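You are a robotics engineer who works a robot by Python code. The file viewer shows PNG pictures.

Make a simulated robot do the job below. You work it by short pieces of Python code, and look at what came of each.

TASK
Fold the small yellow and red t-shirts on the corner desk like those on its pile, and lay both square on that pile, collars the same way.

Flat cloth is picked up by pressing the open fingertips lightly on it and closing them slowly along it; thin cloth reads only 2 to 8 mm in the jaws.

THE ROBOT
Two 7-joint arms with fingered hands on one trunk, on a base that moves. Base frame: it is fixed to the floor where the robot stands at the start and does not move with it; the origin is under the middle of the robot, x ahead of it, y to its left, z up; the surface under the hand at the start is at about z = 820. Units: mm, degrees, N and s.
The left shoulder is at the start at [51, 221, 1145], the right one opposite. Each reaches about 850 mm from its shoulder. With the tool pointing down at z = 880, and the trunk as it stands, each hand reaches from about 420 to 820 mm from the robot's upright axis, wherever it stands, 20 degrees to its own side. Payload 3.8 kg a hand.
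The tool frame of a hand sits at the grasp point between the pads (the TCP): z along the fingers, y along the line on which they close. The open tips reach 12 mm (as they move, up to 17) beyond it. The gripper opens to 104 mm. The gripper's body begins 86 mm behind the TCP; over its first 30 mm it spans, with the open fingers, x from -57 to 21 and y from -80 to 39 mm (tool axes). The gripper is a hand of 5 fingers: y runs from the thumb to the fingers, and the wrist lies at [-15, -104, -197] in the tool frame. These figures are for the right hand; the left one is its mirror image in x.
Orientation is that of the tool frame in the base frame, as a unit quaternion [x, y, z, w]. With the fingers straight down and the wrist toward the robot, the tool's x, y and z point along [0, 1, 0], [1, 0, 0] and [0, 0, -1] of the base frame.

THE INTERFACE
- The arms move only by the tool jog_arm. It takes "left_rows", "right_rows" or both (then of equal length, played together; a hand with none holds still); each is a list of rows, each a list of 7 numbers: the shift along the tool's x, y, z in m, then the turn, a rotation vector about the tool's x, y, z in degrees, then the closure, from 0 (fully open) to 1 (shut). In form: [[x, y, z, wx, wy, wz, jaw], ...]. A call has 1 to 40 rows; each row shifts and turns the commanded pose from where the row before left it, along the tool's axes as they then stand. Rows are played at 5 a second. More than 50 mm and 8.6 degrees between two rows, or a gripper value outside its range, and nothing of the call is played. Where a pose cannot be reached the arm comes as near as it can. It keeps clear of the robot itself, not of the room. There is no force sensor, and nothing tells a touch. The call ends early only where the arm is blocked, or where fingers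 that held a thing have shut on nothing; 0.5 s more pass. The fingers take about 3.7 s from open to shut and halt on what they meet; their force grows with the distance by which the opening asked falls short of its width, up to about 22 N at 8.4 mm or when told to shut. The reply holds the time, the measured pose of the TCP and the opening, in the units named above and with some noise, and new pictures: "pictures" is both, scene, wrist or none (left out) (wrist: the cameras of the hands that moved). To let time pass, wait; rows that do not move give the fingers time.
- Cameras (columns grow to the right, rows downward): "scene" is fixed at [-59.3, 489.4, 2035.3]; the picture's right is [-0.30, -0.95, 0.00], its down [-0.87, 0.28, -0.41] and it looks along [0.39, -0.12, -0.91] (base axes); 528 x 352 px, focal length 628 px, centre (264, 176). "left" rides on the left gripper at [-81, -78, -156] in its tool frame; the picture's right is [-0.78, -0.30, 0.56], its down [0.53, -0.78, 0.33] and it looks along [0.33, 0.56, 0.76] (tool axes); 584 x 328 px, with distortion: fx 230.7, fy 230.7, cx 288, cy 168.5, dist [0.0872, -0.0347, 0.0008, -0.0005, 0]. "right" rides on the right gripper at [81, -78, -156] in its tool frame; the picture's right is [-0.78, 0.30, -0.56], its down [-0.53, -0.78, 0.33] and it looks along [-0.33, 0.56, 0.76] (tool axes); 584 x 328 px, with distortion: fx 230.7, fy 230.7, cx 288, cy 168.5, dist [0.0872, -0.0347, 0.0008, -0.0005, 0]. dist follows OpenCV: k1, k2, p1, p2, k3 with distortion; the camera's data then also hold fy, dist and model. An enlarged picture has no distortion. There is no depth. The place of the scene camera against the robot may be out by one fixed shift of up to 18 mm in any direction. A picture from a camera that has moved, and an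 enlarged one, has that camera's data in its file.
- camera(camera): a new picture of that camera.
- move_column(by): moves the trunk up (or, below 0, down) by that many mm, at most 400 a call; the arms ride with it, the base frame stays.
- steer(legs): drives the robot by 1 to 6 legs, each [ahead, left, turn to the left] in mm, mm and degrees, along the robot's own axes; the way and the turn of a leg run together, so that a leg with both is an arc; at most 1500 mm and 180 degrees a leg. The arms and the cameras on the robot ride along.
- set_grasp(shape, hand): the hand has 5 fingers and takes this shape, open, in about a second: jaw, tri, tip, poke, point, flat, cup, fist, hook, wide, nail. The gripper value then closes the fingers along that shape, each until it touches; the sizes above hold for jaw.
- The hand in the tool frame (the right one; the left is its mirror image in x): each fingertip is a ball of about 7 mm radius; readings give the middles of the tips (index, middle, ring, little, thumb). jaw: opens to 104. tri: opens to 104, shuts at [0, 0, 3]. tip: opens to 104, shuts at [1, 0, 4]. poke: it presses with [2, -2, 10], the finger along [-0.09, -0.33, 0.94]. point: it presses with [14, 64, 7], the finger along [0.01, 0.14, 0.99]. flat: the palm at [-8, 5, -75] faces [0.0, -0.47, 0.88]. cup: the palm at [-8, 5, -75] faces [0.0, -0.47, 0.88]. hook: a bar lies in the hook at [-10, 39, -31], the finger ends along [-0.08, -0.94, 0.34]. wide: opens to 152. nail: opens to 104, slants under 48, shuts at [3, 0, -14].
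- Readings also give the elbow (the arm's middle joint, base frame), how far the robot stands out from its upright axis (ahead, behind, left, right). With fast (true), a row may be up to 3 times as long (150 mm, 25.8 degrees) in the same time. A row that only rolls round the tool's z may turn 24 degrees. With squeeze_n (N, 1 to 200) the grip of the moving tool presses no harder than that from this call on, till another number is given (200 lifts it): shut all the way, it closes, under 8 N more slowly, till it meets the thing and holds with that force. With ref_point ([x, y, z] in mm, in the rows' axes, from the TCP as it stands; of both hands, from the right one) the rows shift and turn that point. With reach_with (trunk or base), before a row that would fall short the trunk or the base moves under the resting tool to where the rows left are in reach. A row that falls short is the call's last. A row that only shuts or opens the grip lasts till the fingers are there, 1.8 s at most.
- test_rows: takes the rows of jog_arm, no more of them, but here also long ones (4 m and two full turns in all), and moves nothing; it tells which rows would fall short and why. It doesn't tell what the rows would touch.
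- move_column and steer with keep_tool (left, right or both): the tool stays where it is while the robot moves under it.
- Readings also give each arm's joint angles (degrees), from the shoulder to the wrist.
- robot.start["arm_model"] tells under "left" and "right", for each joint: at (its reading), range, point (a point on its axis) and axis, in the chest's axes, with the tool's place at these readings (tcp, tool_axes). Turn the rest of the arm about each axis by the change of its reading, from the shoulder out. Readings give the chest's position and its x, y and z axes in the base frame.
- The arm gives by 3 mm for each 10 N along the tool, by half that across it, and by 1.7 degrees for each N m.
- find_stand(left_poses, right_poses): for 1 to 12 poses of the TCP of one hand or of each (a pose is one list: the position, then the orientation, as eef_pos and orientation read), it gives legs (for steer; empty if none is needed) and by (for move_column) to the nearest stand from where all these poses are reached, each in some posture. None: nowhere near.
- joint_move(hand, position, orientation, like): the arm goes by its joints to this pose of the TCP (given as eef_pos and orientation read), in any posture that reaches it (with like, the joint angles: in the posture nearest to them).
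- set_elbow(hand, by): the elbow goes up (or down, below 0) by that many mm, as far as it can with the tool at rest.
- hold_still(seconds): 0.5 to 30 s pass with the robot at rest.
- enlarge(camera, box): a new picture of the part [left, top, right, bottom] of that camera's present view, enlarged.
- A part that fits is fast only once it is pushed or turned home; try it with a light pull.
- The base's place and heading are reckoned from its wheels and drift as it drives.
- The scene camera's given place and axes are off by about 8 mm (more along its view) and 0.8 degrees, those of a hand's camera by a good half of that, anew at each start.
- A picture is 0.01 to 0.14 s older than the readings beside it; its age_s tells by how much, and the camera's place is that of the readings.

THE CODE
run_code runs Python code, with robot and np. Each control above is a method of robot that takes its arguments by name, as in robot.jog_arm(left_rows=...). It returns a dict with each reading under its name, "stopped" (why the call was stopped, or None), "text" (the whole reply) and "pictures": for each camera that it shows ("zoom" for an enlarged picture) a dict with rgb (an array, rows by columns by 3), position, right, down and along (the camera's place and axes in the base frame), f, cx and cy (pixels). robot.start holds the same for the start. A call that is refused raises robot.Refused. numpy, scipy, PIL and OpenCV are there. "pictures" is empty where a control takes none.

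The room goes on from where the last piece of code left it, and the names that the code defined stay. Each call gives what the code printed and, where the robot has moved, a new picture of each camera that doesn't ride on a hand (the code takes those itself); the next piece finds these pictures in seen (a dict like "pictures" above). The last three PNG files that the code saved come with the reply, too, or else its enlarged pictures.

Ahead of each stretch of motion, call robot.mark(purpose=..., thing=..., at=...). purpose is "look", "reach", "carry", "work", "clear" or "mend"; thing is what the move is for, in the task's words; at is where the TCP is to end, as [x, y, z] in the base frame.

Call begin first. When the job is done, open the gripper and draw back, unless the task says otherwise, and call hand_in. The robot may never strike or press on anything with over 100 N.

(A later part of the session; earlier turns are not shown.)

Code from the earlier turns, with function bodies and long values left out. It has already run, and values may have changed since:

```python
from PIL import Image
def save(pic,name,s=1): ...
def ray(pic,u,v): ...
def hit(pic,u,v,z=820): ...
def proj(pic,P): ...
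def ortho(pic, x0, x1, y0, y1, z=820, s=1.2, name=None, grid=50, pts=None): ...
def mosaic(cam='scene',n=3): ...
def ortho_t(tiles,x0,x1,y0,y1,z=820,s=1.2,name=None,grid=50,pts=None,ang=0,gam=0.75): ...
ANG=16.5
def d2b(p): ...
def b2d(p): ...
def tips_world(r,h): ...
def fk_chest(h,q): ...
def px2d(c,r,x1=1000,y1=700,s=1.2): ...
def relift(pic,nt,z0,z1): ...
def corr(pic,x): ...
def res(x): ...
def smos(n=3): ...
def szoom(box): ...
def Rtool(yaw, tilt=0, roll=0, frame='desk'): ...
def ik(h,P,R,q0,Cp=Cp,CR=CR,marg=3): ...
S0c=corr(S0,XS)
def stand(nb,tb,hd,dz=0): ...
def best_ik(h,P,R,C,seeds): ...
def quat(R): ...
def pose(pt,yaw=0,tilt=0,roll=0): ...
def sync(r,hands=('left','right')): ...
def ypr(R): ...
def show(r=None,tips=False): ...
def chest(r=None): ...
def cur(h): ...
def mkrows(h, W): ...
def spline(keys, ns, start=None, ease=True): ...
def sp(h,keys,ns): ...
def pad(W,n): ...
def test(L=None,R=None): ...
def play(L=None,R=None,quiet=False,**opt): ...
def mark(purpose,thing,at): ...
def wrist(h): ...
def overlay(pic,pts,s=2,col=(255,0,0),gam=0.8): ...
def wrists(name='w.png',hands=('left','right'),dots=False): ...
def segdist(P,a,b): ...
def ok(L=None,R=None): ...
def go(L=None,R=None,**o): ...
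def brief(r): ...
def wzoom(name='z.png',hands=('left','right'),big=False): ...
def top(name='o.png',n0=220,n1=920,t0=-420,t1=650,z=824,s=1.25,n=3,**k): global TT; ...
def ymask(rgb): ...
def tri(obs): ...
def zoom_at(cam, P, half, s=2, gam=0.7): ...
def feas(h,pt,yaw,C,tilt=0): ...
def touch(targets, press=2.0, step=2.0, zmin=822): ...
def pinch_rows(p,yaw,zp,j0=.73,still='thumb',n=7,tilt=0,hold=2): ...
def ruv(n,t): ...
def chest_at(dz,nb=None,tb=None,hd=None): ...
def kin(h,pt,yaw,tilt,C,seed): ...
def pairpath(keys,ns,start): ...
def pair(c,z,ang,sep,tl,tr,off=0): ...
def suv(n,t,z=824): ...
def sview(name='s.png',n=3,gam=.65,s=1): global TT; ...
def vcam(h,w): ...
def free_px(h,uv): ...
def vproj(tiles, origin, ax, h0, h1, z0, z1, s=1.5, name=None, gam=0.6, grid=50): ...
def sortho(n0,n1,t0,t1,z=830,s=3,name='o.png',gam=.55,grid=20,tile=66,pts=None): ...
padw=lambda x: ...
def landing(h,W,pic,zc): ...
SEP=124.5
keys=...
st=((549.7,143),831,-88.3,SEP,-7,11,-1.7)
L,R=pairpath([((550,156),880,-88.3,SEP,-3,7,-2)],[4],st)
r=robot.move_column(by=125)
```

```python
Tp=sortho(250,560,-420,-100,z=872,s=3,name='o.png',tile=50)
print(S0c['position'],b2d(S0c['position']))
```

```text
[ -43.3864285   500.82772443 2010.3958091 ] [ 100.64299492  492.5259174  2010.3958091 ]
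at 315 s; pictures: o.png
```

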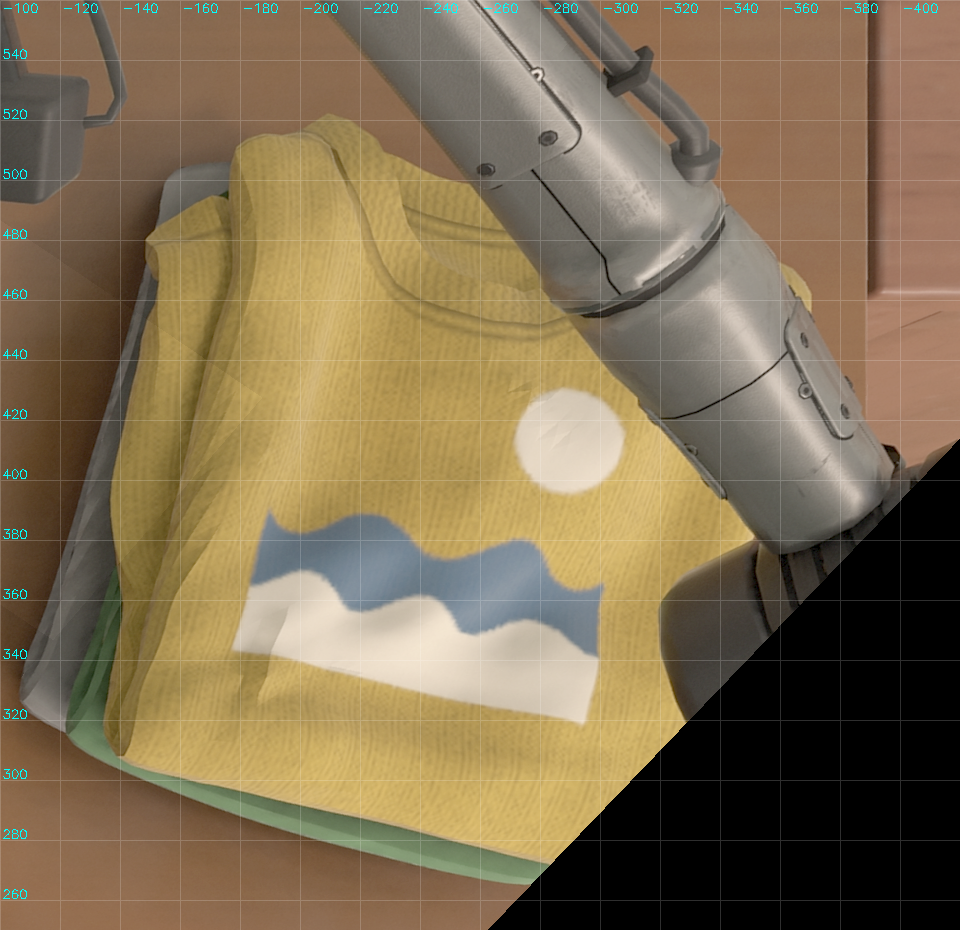

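```python
st=((550.2,154.6),1004.2,-88.1,SEP,-2.9,7.2,-2.1)
keys=[((543,135),1060,-81,SEP,4,-5,-4),((515,45),1108,-60,SEP,12,-22,-5),((497,-130),1122,-32,SEP,15,-36,-5),((528,-275),1120,-12.5,SEP,15,-40,-5)]
L,R=pairpath(keys,[3,5,7,6],st)
r=go(L,R); brief(r); print(r['stands out'])
w=wrists('w.png')
Tp=sortho(250,620,-420,-100,z=872,s=2.5,name='o.png',tile=66)
```

```text
t 319.9 stopped: None
left [ 540.  -215.1 1121.4] ypr [-17.7  15.    0.3] w 9.2 cmd-meas [ 1.4  0.9 -1.4] q [76, -15, -69, 69, 20, -81, 59] elb [ 319.  153. 1201.]
right [ 513.5 -334.7 1122.9] ypr [162.6 -40.2   0.4] w 8.1 cmd-meas [ 1.  -1.1 -2.9] q [89, 64, -74, 95, 87, -101, -135] elb [ 177. -428. 1265.]
   left cmd z 1120.0 meas [ 540.  -215.1 1121.4] w 9.2 tip z [1121.2 1120.5 1123.6 1120.2] local [14.3  4.  13.   4.5 -6.  -0.4] [-17.7  15.    0.3]
   right cmd z 1120.0 meas [ 513.5 -334.7 1122.9] w 8.1 tip z [1110.7 1111.8 1117.6 1125.6] local [12.9  5.1 12.3  4.1 -4.9  0.6] [162.6 -40.2   0.4]
[580.0, 350.0, 340.0, 540.0]
at 321 s; pictures: scene, w.png, o.png
```

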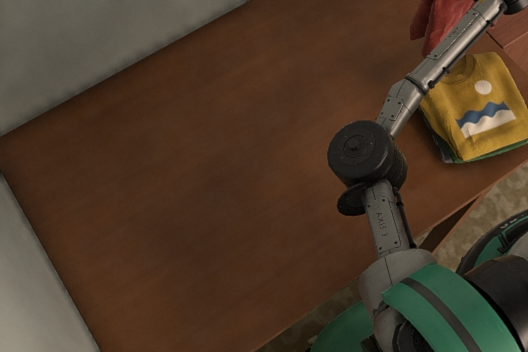

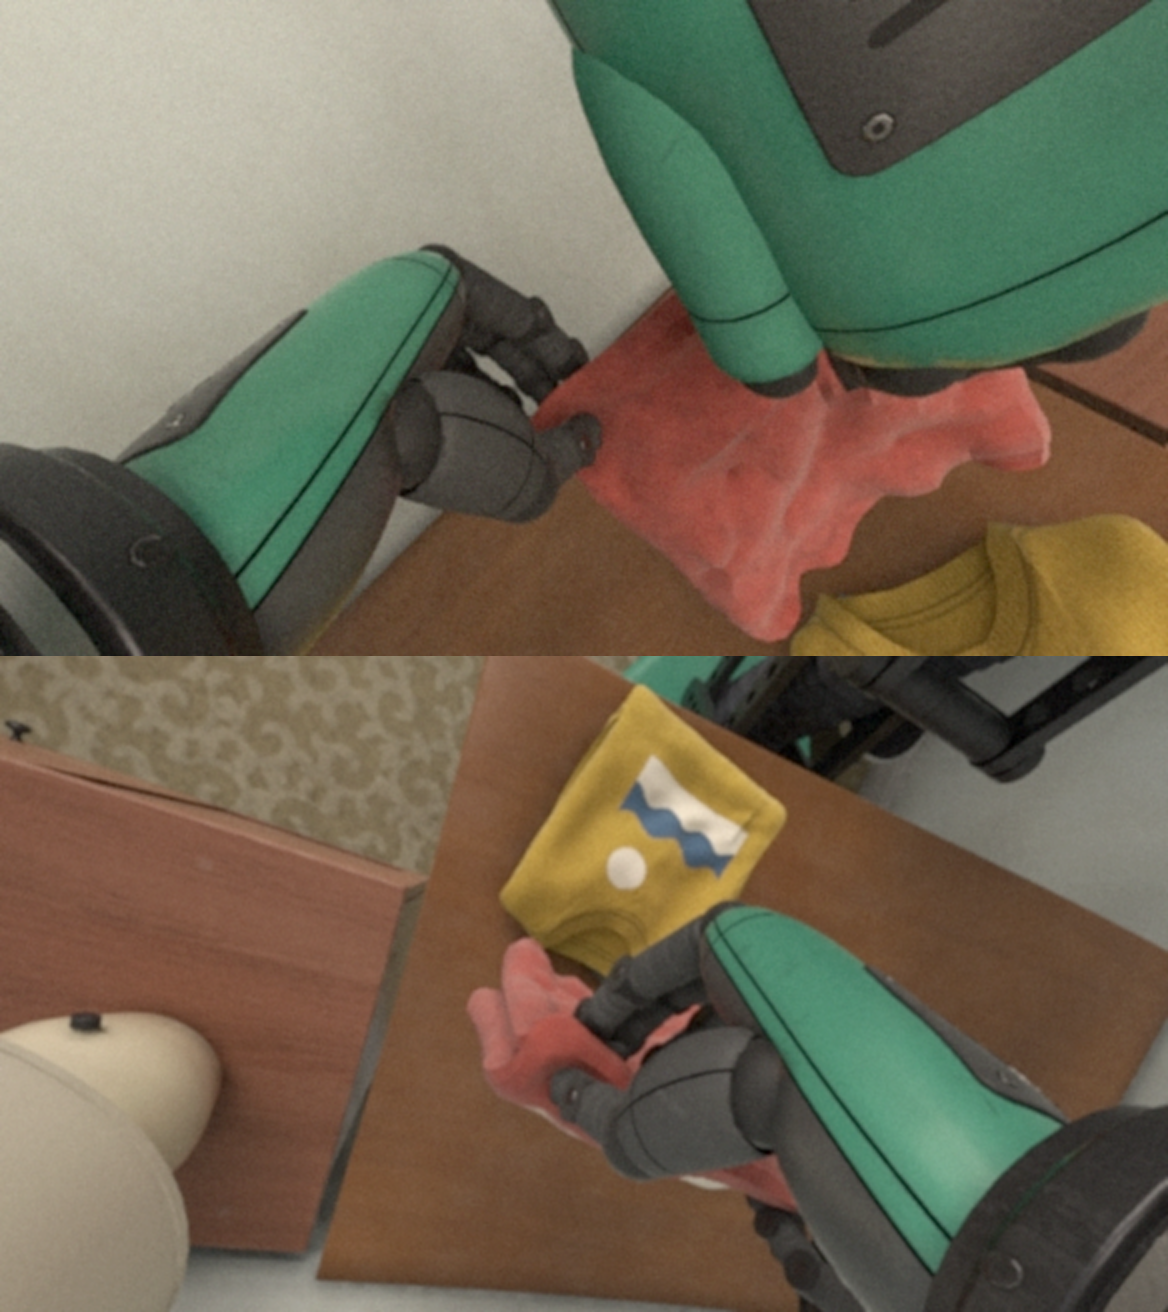

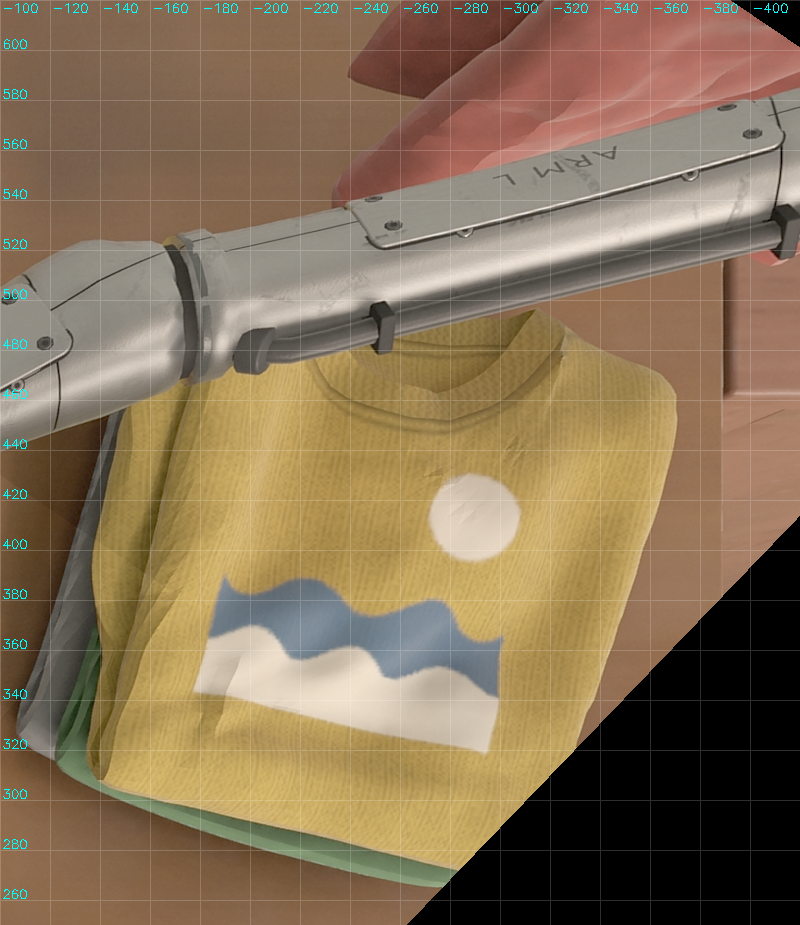

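```python
zl=robot.enlarge(camera='left',box=[300,168,584,328])['pictures']['zoom']
zr=robot.enlarge(camera='right',box=[190,100,390,212])['pictures']['zoom']
zs=szoom([390,0,510,80])
Image.fromarray(overlay(zl,None,s=2,gam=.7)).save('a.png');Image.fromarray(overlay(zr,None,s=2,gam=.7)).save('b.png');Image.fromarray(overlay(zs,None,s=2,gam=.6)).save('c.png')
print(zl['rgb'].shape,zr['rgb'].shape,zs['rgb'].shape)
```

```text
(327, 584, 3) (327, 584, 3) (352, 528, 3)
at 322 s; pictures: a.png, b.png, c.png
```

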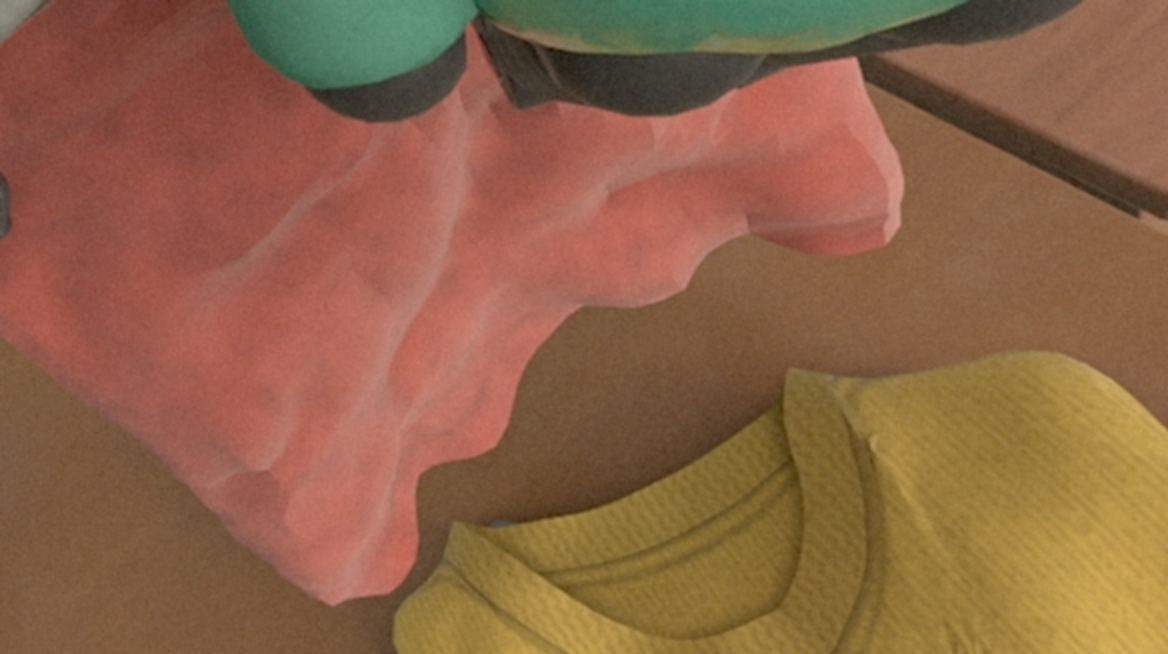

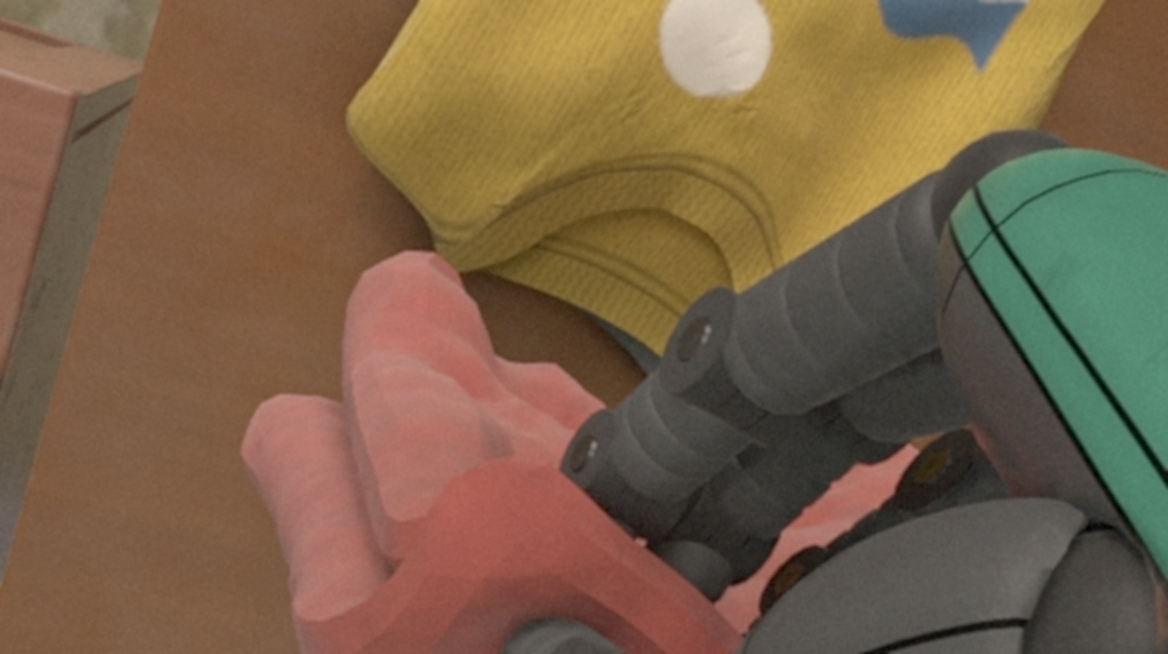

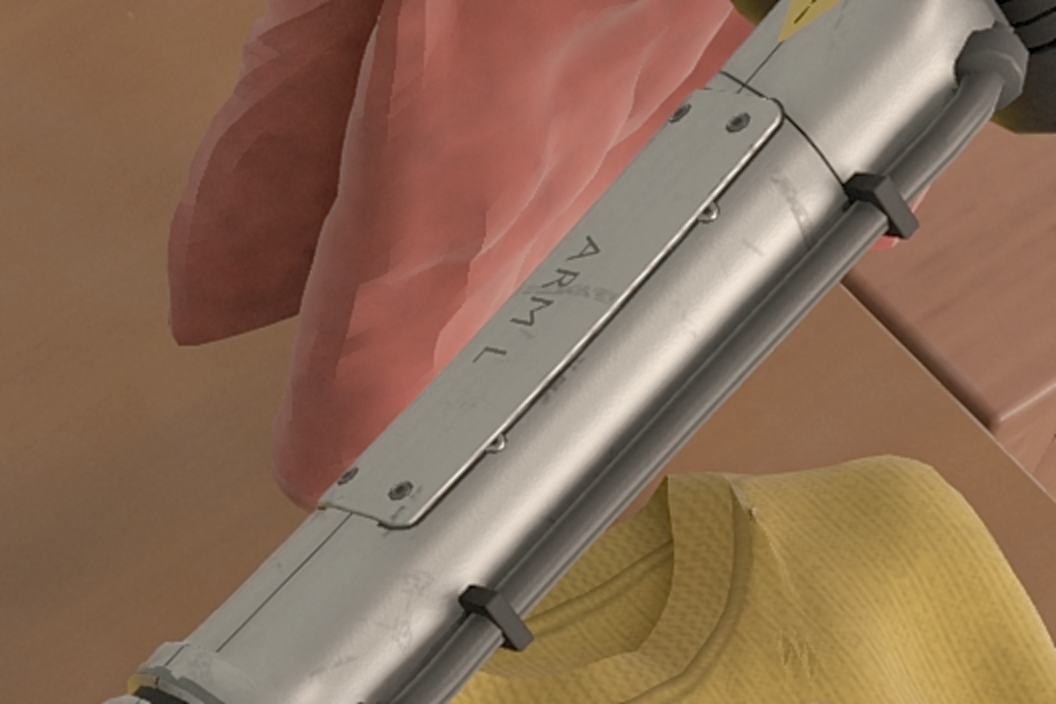

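```python
h2=lambda u,v:(u/2,v/2)
print('hem R corner',tri([(zl,h2(885,243)),(zr,h2(425,253)),(zs,h2(890,246))]))
print('hem L corner',tri([(zl,h2(335,600)),(zs,h2(305,505))]))
print('yellow collar R tip',tri([(zl,h2(790,368)),(zs,h2(668,477)),(zr,h2(452,272))]))
print('yellow shoulder R',tri([(zl,h2(1055,353)),(zs,h2(905,458)),(zr,h2(349,120))]))
print('yellow collar seam',tri([(zl,h2(872,442)),(zs,h2(752,510))]))
def onz(pic,uv,z):
    o,d=ray(pic,*uv); return b2d(o+d*(z-o[2])/d[2]).round(1)
for z_ in (935,945,955): print(z_,'shoulder L',onz(zs,h2(180,343),z_),'shoulder R',onz(zr,h2(255,420),z_))
wr=wrist('right'); ortho_t(wr,230,560,-420,-100,z=872,s=2.5,ang=ANG,grid=20,gam=.6,name='o.png');
```

```text
hem R corner (array([ 483.60839252, -343.82296563,  954.25452268]), [3.3, 1.0, 3.5])
hem L corner (array([ 507.38038431, -187.51677625,  946.24858199]), [3.6, 3.6])
yellow collar R tip (array([ 495.99546311, -320.47604872,  867.7654988 ]), [4.2, 2.9, 2.5])
yellow shoulder R (array([ 461.59826974, -364.00267513,  878.84228743]), [2.5, 4.3, 2.3])
yellow collar seam (array([ 471.53932934, -318.58221571,  882.11677384]), [2.4, 2.4])
935 shoulder L [ 566.8 -200.1  935. ] shoulder R [ 540.8 -369.5  935. ]
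945 shoulder L [ 562.4 -193.7  945. ] shoulder R [ 538.3 -370.4  945. ]
955 shoulder L [ 558.1 -187.3  955. ] shoulder R [ 535.7 -371.2  955. ]
at 322 s; pictures: o.png
```

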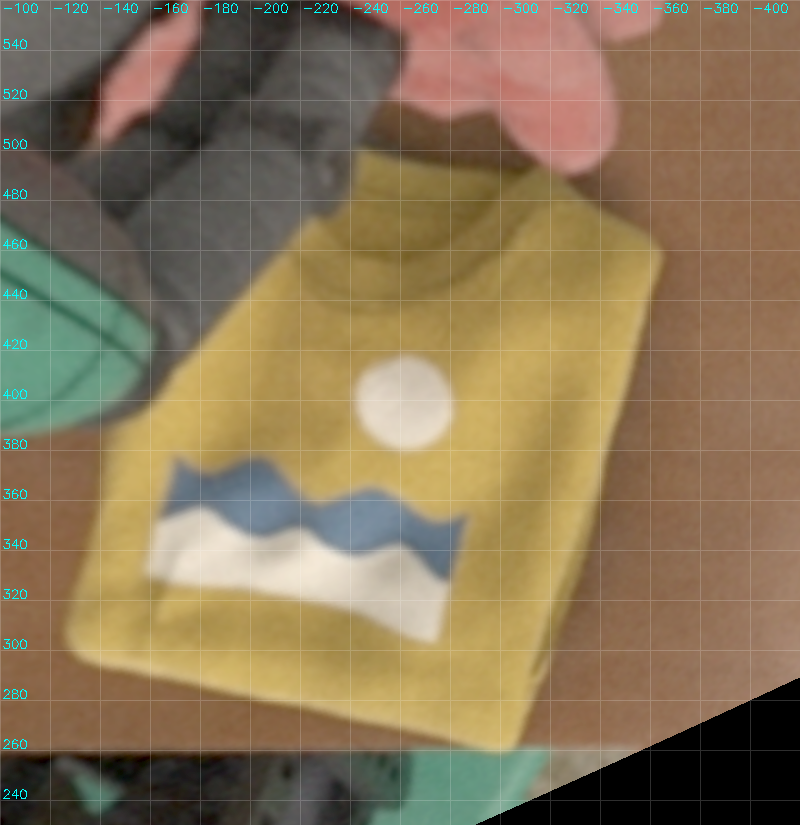

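```python
st=((528,-275),1120,-12.5,SEP,15,-40,-5)
keys=[((513,-275),1090,-12,SEP,15,-40,-5),((410,-251),1005,-11.5,SEP,15,-35,-5),((347,-237),938,-11.5,SEP,16,-28,-4),((323,-231),908,-11.5,SEP,18,-25,-3)]
L,R=pairpath(keys,[2,7,5,4],st)
mark('carry','red t-shirt: lay it on the pile',[308,-229,897])
r=go(L,R); brief(r); print(r['stands out'])
w=wrists('w.png')
Tp=sortho(250,580,-420,-100,z=900,s=2.5,name='o.png',tile=66)
```

```text
t 325.8 stopped: None
left [ 333.8 -169.9  908.7] ypr [-14.8  18.2   0.2] w 9.2 cmd-meas [ 1.6 -0.1 -0.7] q [42, -4, -93, 98, -15, -93, 83] elb [ 239.  209. 1044.]
right [ 309.4 -292.2  910.2] ypr [165.8 -25.2   0.5] w 3.6 cmd-meas [ 1.2  0.2 -2.2] q [66, 84, -88, 126, 83, -79, -127] elb [  72. -461. 1241.]
   left cmd z 908.0 meas [ 333.8 -169.9  908.7] w 9.2 tip z [909.3 908.5 911.3 907.2] local [14.3  4.  13.   4.5 -6.  -0.4] [-14.8  18.2   0.2]
   right cmd z 908.0 meas [ 309.4 -292.2  910.2] w 3.6 tip z [900.2 901.6 906.5 912. ] local [13.6  4.7 10.6  4.4 -4.7  0.2] [165.8 -25.2   0.5]
[380.0, 350.0, 340.0, 580.0]
at 327 s; pictures: scene, w.png, o.png
```

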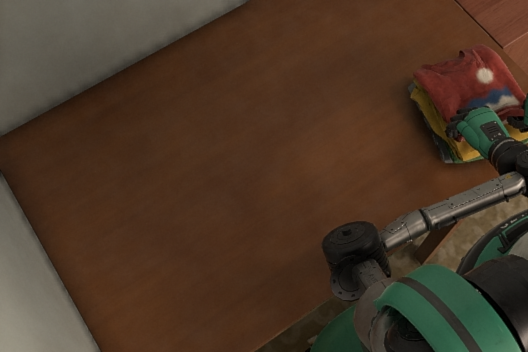

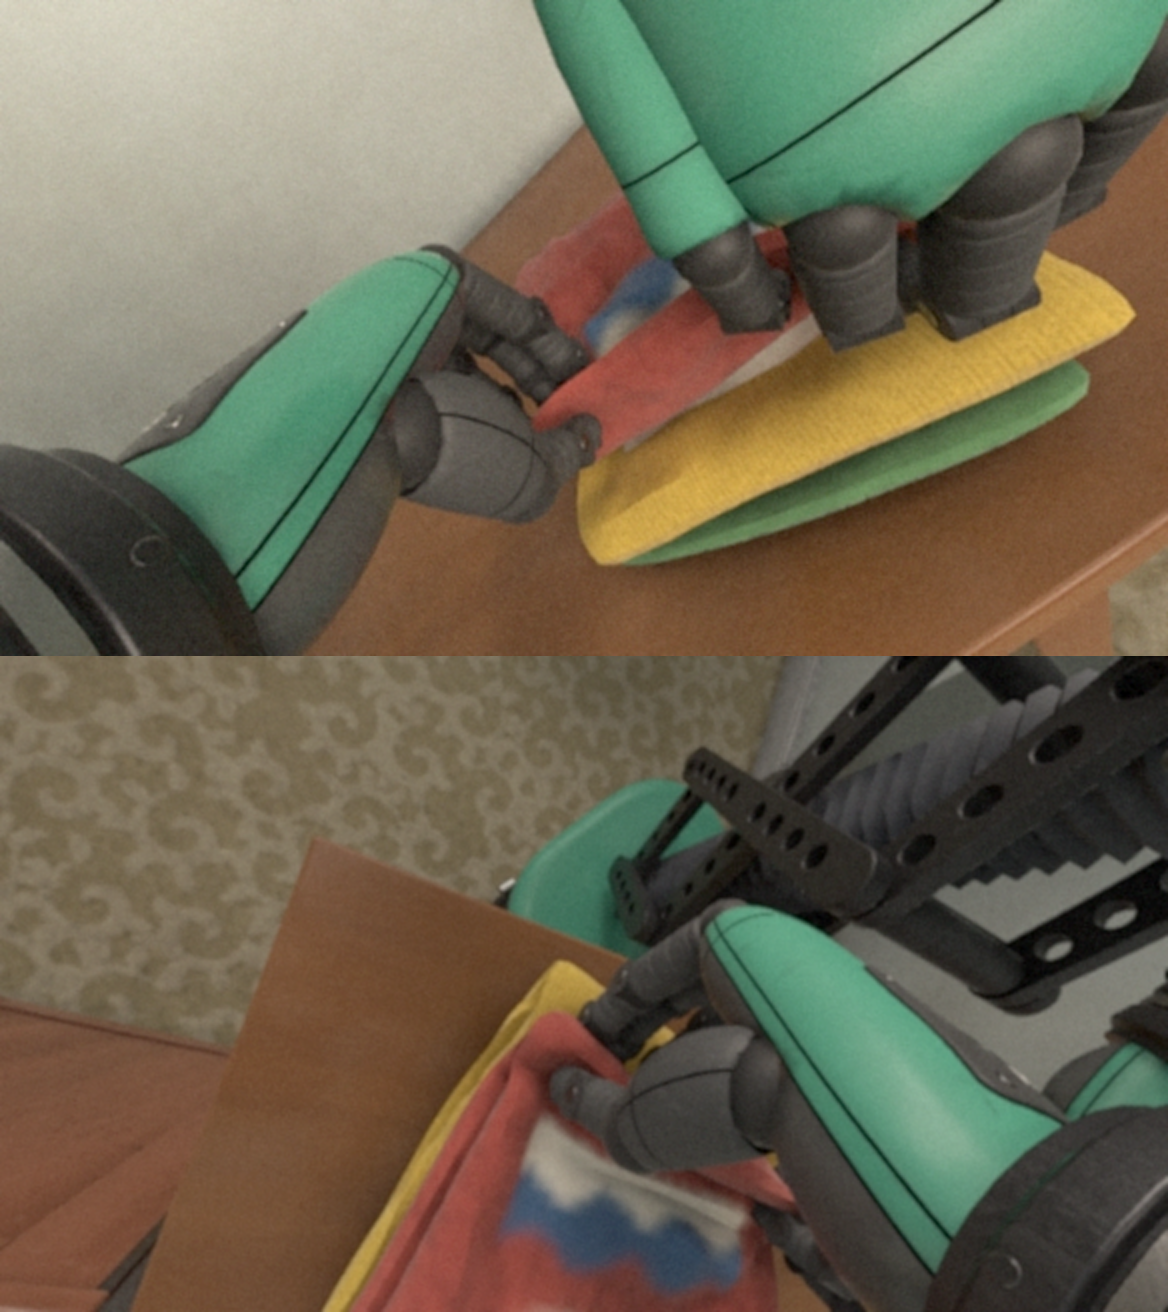

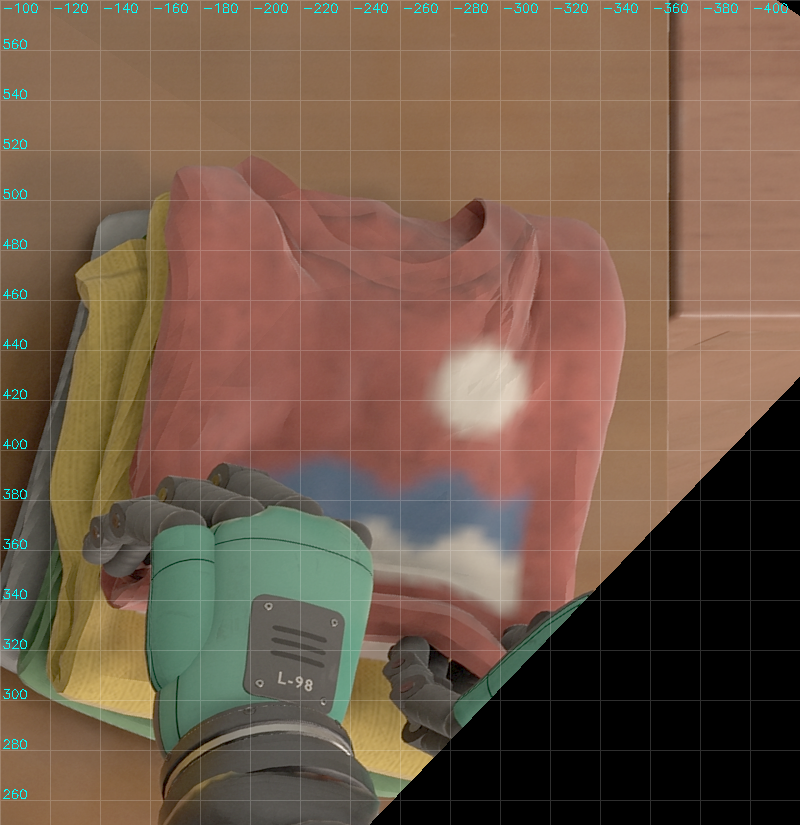

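```python
st=((323,-231),908,-11.5,SEP,18,-25,-3)
L,R=pairpath([((311,-228.5),901,-16,SEP,18,-25,1)],[5],st)
R=np.array(R); R[:,2]-=np.linspace(0,1,5)
r=go(L,R); brief(r); print(r['stands out'])
w=wrists('w.png')
Tp=sortho(250,580,-420,-100,z=900,s=2.5,name='o.png',tile=66)
```

```text
t 328.1 stopped: None
left [ 327.1 -168.5  902.1] ypr [-15.4  18.3   0.1] w 9.2 cmd-meas [ 1.1 -0.1 -1.1] q [38, -4, -92, 98, -18, -92, 81] elb [ 226.  213. 1032.]
right [ 293.9 -288.5  902.4] ypr [165.3 -25.4   0.5] w 3.6 cmd-meas [-0.   0.2 -2.4] q [64, 86, -89, 128, 81, -77, -125] elb [  65. -462. 1243.]
   left cmd z 901.0 meas [ 327.1 -168.5  902.1] w 9.2 tip z [902.8 901.9 904.6 900.6] local [14.3  4.  13.   4.5 -6.  -0.4] [-15.4  18.3   0.1]
   right cmd z 900.0 meas [ 293.9 -288.5  902.4] w 3.6 tip z [892.4 893.8 899.1 904.3] local [13.6  4.7 10.6  4.4 -4.7  0.2] [165.3 -25.4   0.5]
[360.0, 350.0, 340.0, 580.0]
at 329 s; pictures: scene, w.png, o.png
```

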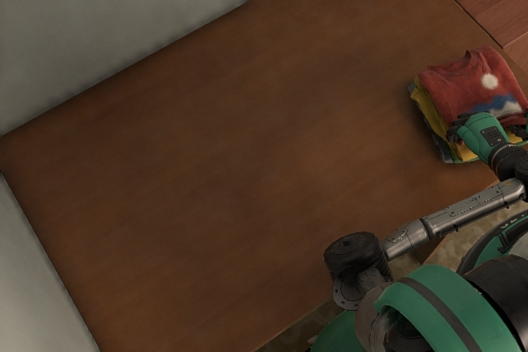

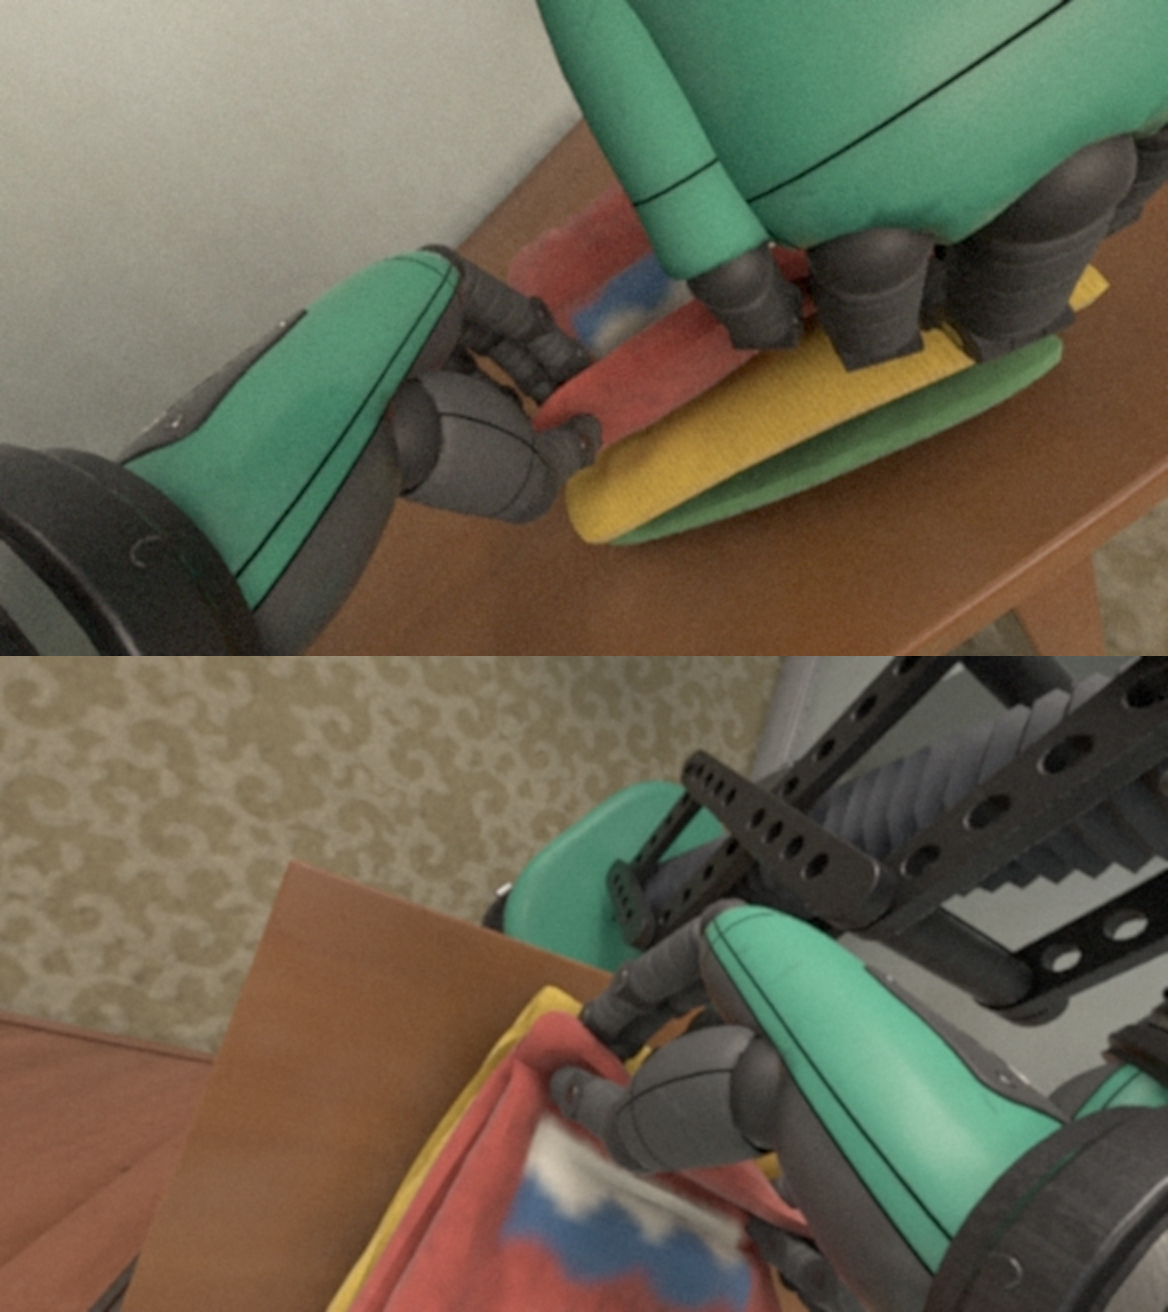

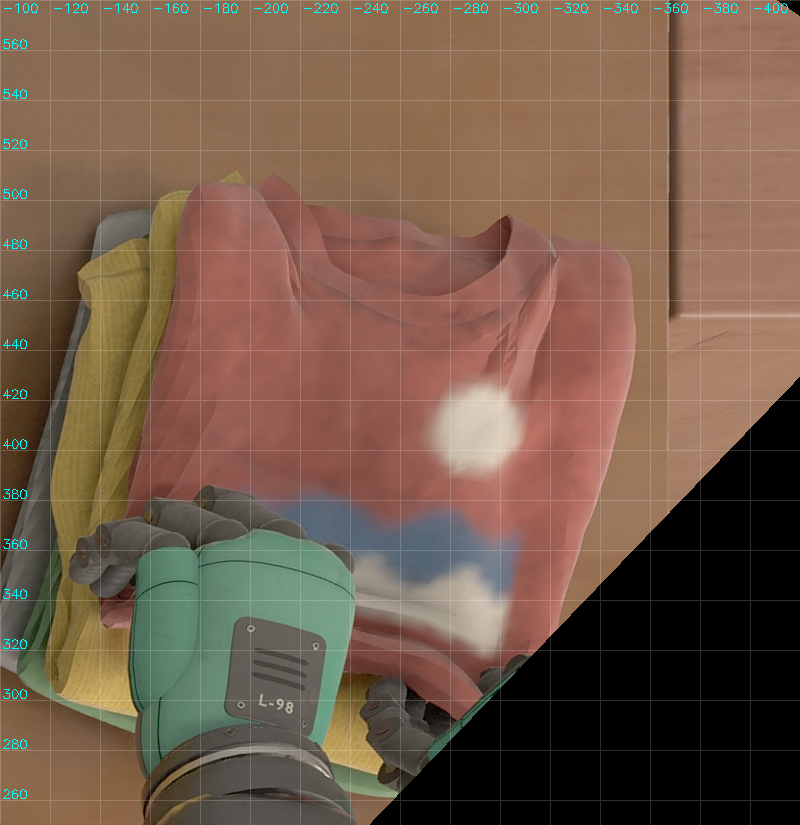

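```python
l0=cur('left'); r0=cur('right'); ax=np.array([np.cos(np.radians(-13.5)),np.sin(np.radians(-13.5))])
def k(p,back,up,j,dt=0): return [*(p[:2]-ax*back),p[2]+up,p[3],p[4]+dt,0,j]
L=sp('left',[k(l0,4,1,.89),k(l0,11,3,.78),k(l0,24,12,.75),k(l0,28,50,.7),[345,-90,1010,-15,14,0,.55],[430,90,1040,-12,12,0,.4]],[2,2,2,3,4,6])
R=sp('right',[k(r0,4,3,.88),k(r0,11,7,.76),k(r0,24,17,.72),k(r0,28,55,.68),[290,-330,1005,160,-24,0,.55],[320,-400,1040,150,-22,0,.4]],[2,2,2,3,4,6])
print(ok(L,R))
mark('clear','red t-shirt: let go and draw back',L[-1])
r=go(L[:9],R[:9]); brief(r)
w=wrists('w.png')
```

```text
left hand would fall short: row 9 (row 9: the arm would meet the robot's body; short by 9.0 mm and 0.0 degrees; another posture of the arm reaches the last pose; with reach_with the robot looks for a place from which the rows are in reach)
False
left hand would fall short: row 9 (row 9: the arm would meet the robot's body; short by 9.0 mm and 0.0 degrees; the last pose is in reach with the trunk moved by 50.0 mm; with reach_with the robot looks for a place from which the rows are in reach)
Traceback (most recent call last):
  File "code130", line 7, in <module>
    r=go(L[:9],R[:9]); brief(r)
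  File "code13", line 17, in go
    if not ok(L,R): raise RuntimeError('not played')
                    ^^^^^^^^^^^^^^^^^^^^^^^^^^^^^^^^
RuntimeError: not played
at 333 s; pictures: scene
```

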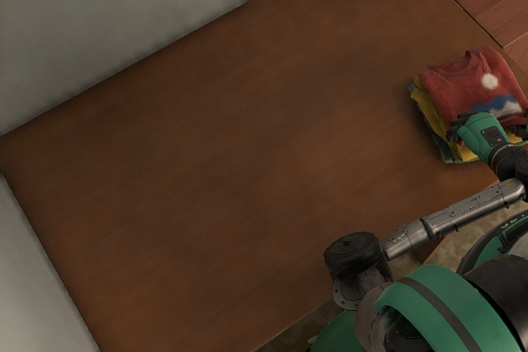

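```python
L=sp('left',[k(l0,4,1,.89),k(l0,11,3,.78),k(l0,24,12,.75,-2),k(l0,22,50,.7,-9),[365,-100,1005,-15,6,0,.55],[460,90,1030,-12,8,0,.4]],[2,2,2,3,4,6])
R=sp('right',[k(r0,4,3,.88),k(r0,11,7,.76),k(r0,24,17,.72),k(r0,24,55,.68),[300,-330,1005,160,-24,0,.55],[330,-400,1040,150,-22,0,.4]],[2,2,2,3,4,6])
if ok(L,R):
    mark('clear','red t-shirt: let go and draw back',L[-1])
    r=go(L[:9],R[:9]); brief(r)
    w=wrists('w.png')
```

```text
t 336.7 stopped: None
left [ 306.2 -163.3  951.5] ypr [-15.3   9.1   0.2] w 32.8 cmd-meas [ 0.5 -0.2 -0.5] q [40, -6, -86, 105, -7, -102, 74] elb [ 234.  199. 1043.]
right [ 269.4 -283.4  957.8] ypr [165.1 -25.3   0.4] w 32.2 cmd-meas [ 1.1  0.7 -2.8] q [67, 93, -84, 138, 87, -83, -124] elb [  31. -465. 1264.]
   left cmd z 951.0 meas [ 306.2 -163.3  951.5] w 32.8 tip z [952.4 951.2 954.9 945.3] local [ 23.1   2.8  23.4   4.1 -22.8   2.6] [-15.3   9.1   0.2]
   right cmd z 955.0 meas [ 269.4 -283.4  957.8] w 32.2 tip z [943.9 943.7 947.  965.5] local [ 24.2   4.   24.1   4.1 -24.    2.8] [165.1 -25.3   0.4]
at 337 s; pictures: scene, w.png
```

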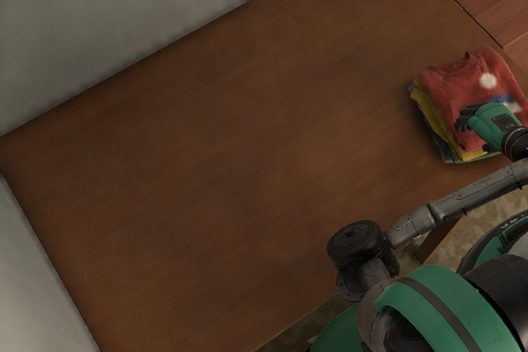

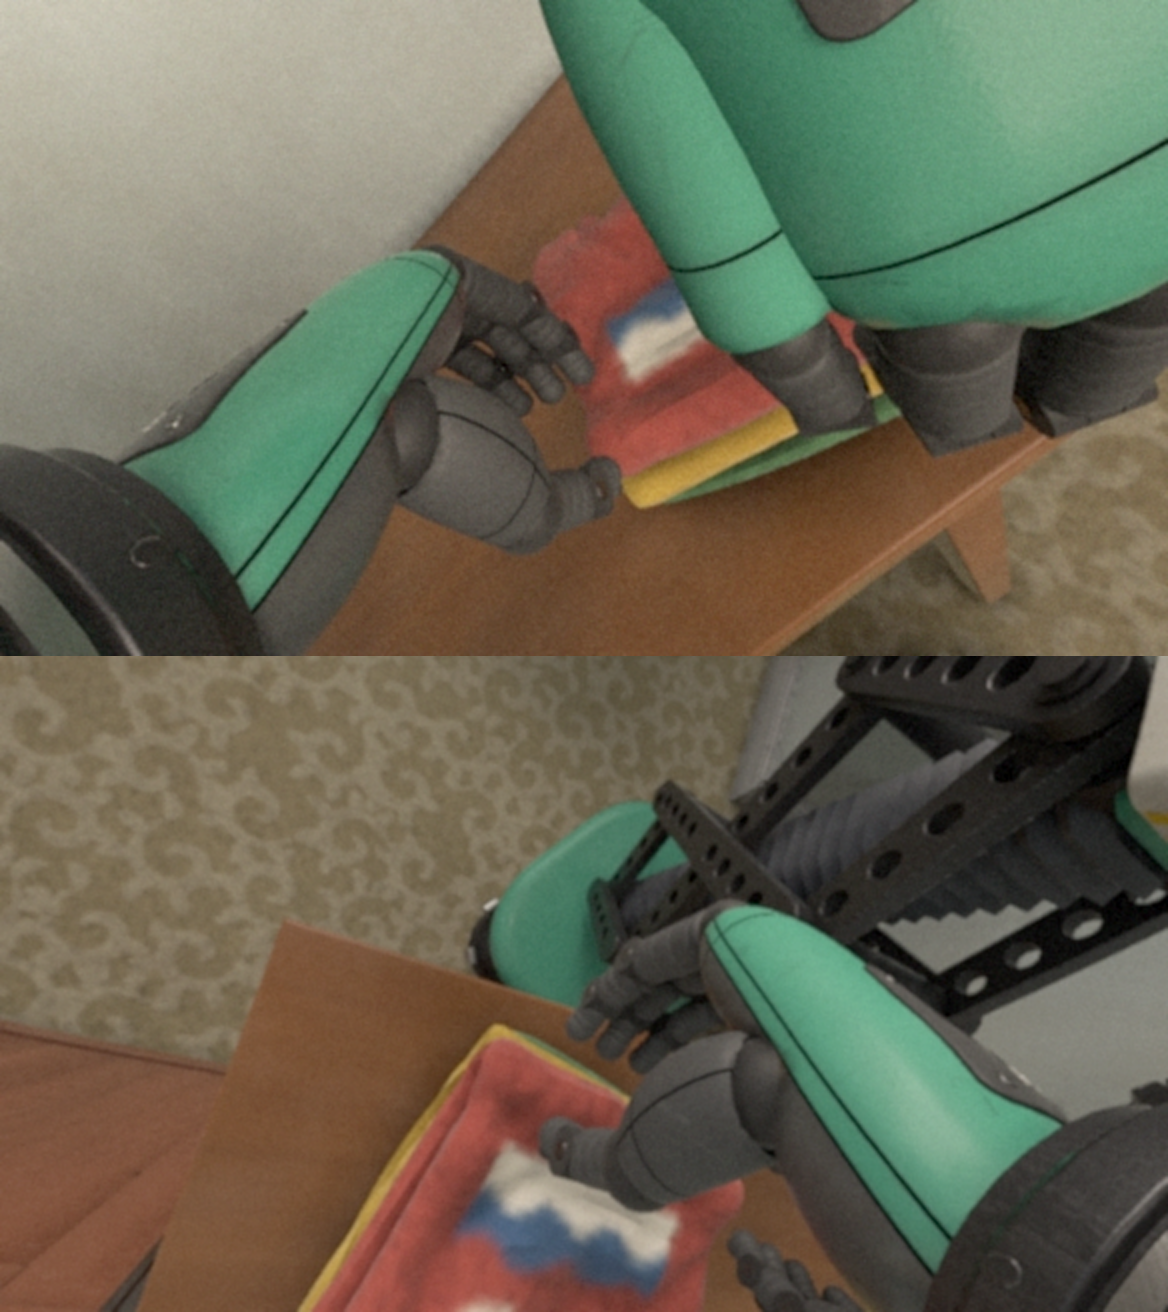

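```python
print(cur('left').round(1),cur('right').round(1),L[8].round(1),R[8].round(1))
assert np.linalg.norm(cur('left')[:3]-L[8][:3])<3 and np.linalg.norm(cur('right')[:3]-R[8][:3])<3
mark('clear','red t-shirt: draw the hands back',L[-1])
r=go(L[9:],R[9:]); brief(r); print(r['stands out'])
w=wrists('w.png')
Tp=sortho(250,580,-420,-100,z=900,s=2.8,name='o.png',tile=55)
zs=szoom([378,25,528,175]); Image.fromarray(overlay(zs,None,s=2.2,gam=.7)).save('s.png')
```

```text
[ 3.068e+02 -1.635e+02  9.510e+02 -1.500e+01  9.000e+00 -0.000e+00
  7.000e-01] [ 2.705e+02 -2.827e+02  9.550e+02  1.650e+02 -2.500e+01  0.000e+00
  7.000e-01] [ 3.068e+02 -1.635e+02  9.510e+02 -1.500e+01  9.000e+00  0.000e+00
  7.000e-01] [ 2.705e+02 -2.827e+02  9.550e+02  1.650e+02 -2.500e+01  0.000e+00
  7.000e-01]
t 339.4 stopped: None
left [ 460.1   89.7 1031.4] ypr [-12.5   8.    0.3] w 60.2 cmd-meas [-0.1  0.3 -1.4] q [50, 42, -59, 131, 25, -88, 61] elb [ 250.  436. 1120.]
right [ 329.1 -400.2 1042.1] ypr [150.  -22.3   0.2] w 62.2 cmd-meas [ 0.9  0.2 -2.1] q [75, 93, -74, 113, 101, -99, -132] elb [  33. -465. 1272.]
   left cmd z 1030.0 meas [ 460.1   89.7 1031.4] w 60.2 tip z [1032.8 1033.2 1036.6 1022.5] local [ 38.4   4.   38.    3.6 -39.3   3.4] [-12.5   8.    0.3]
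   right cmd z 1040.0 meas [ 329.1 -400.2 1042.1] w 62.2 tip z [1023.7 1023.5 1027.2 1054. ] local [ 38.1   4.3  38.    4.5 -39.7   3.4] [150.  -22.3   0.2]
[500.0, 350.0, 460.0, 580.0]
at 339 s; pictures: scene, w.png, o.png, s.png
```

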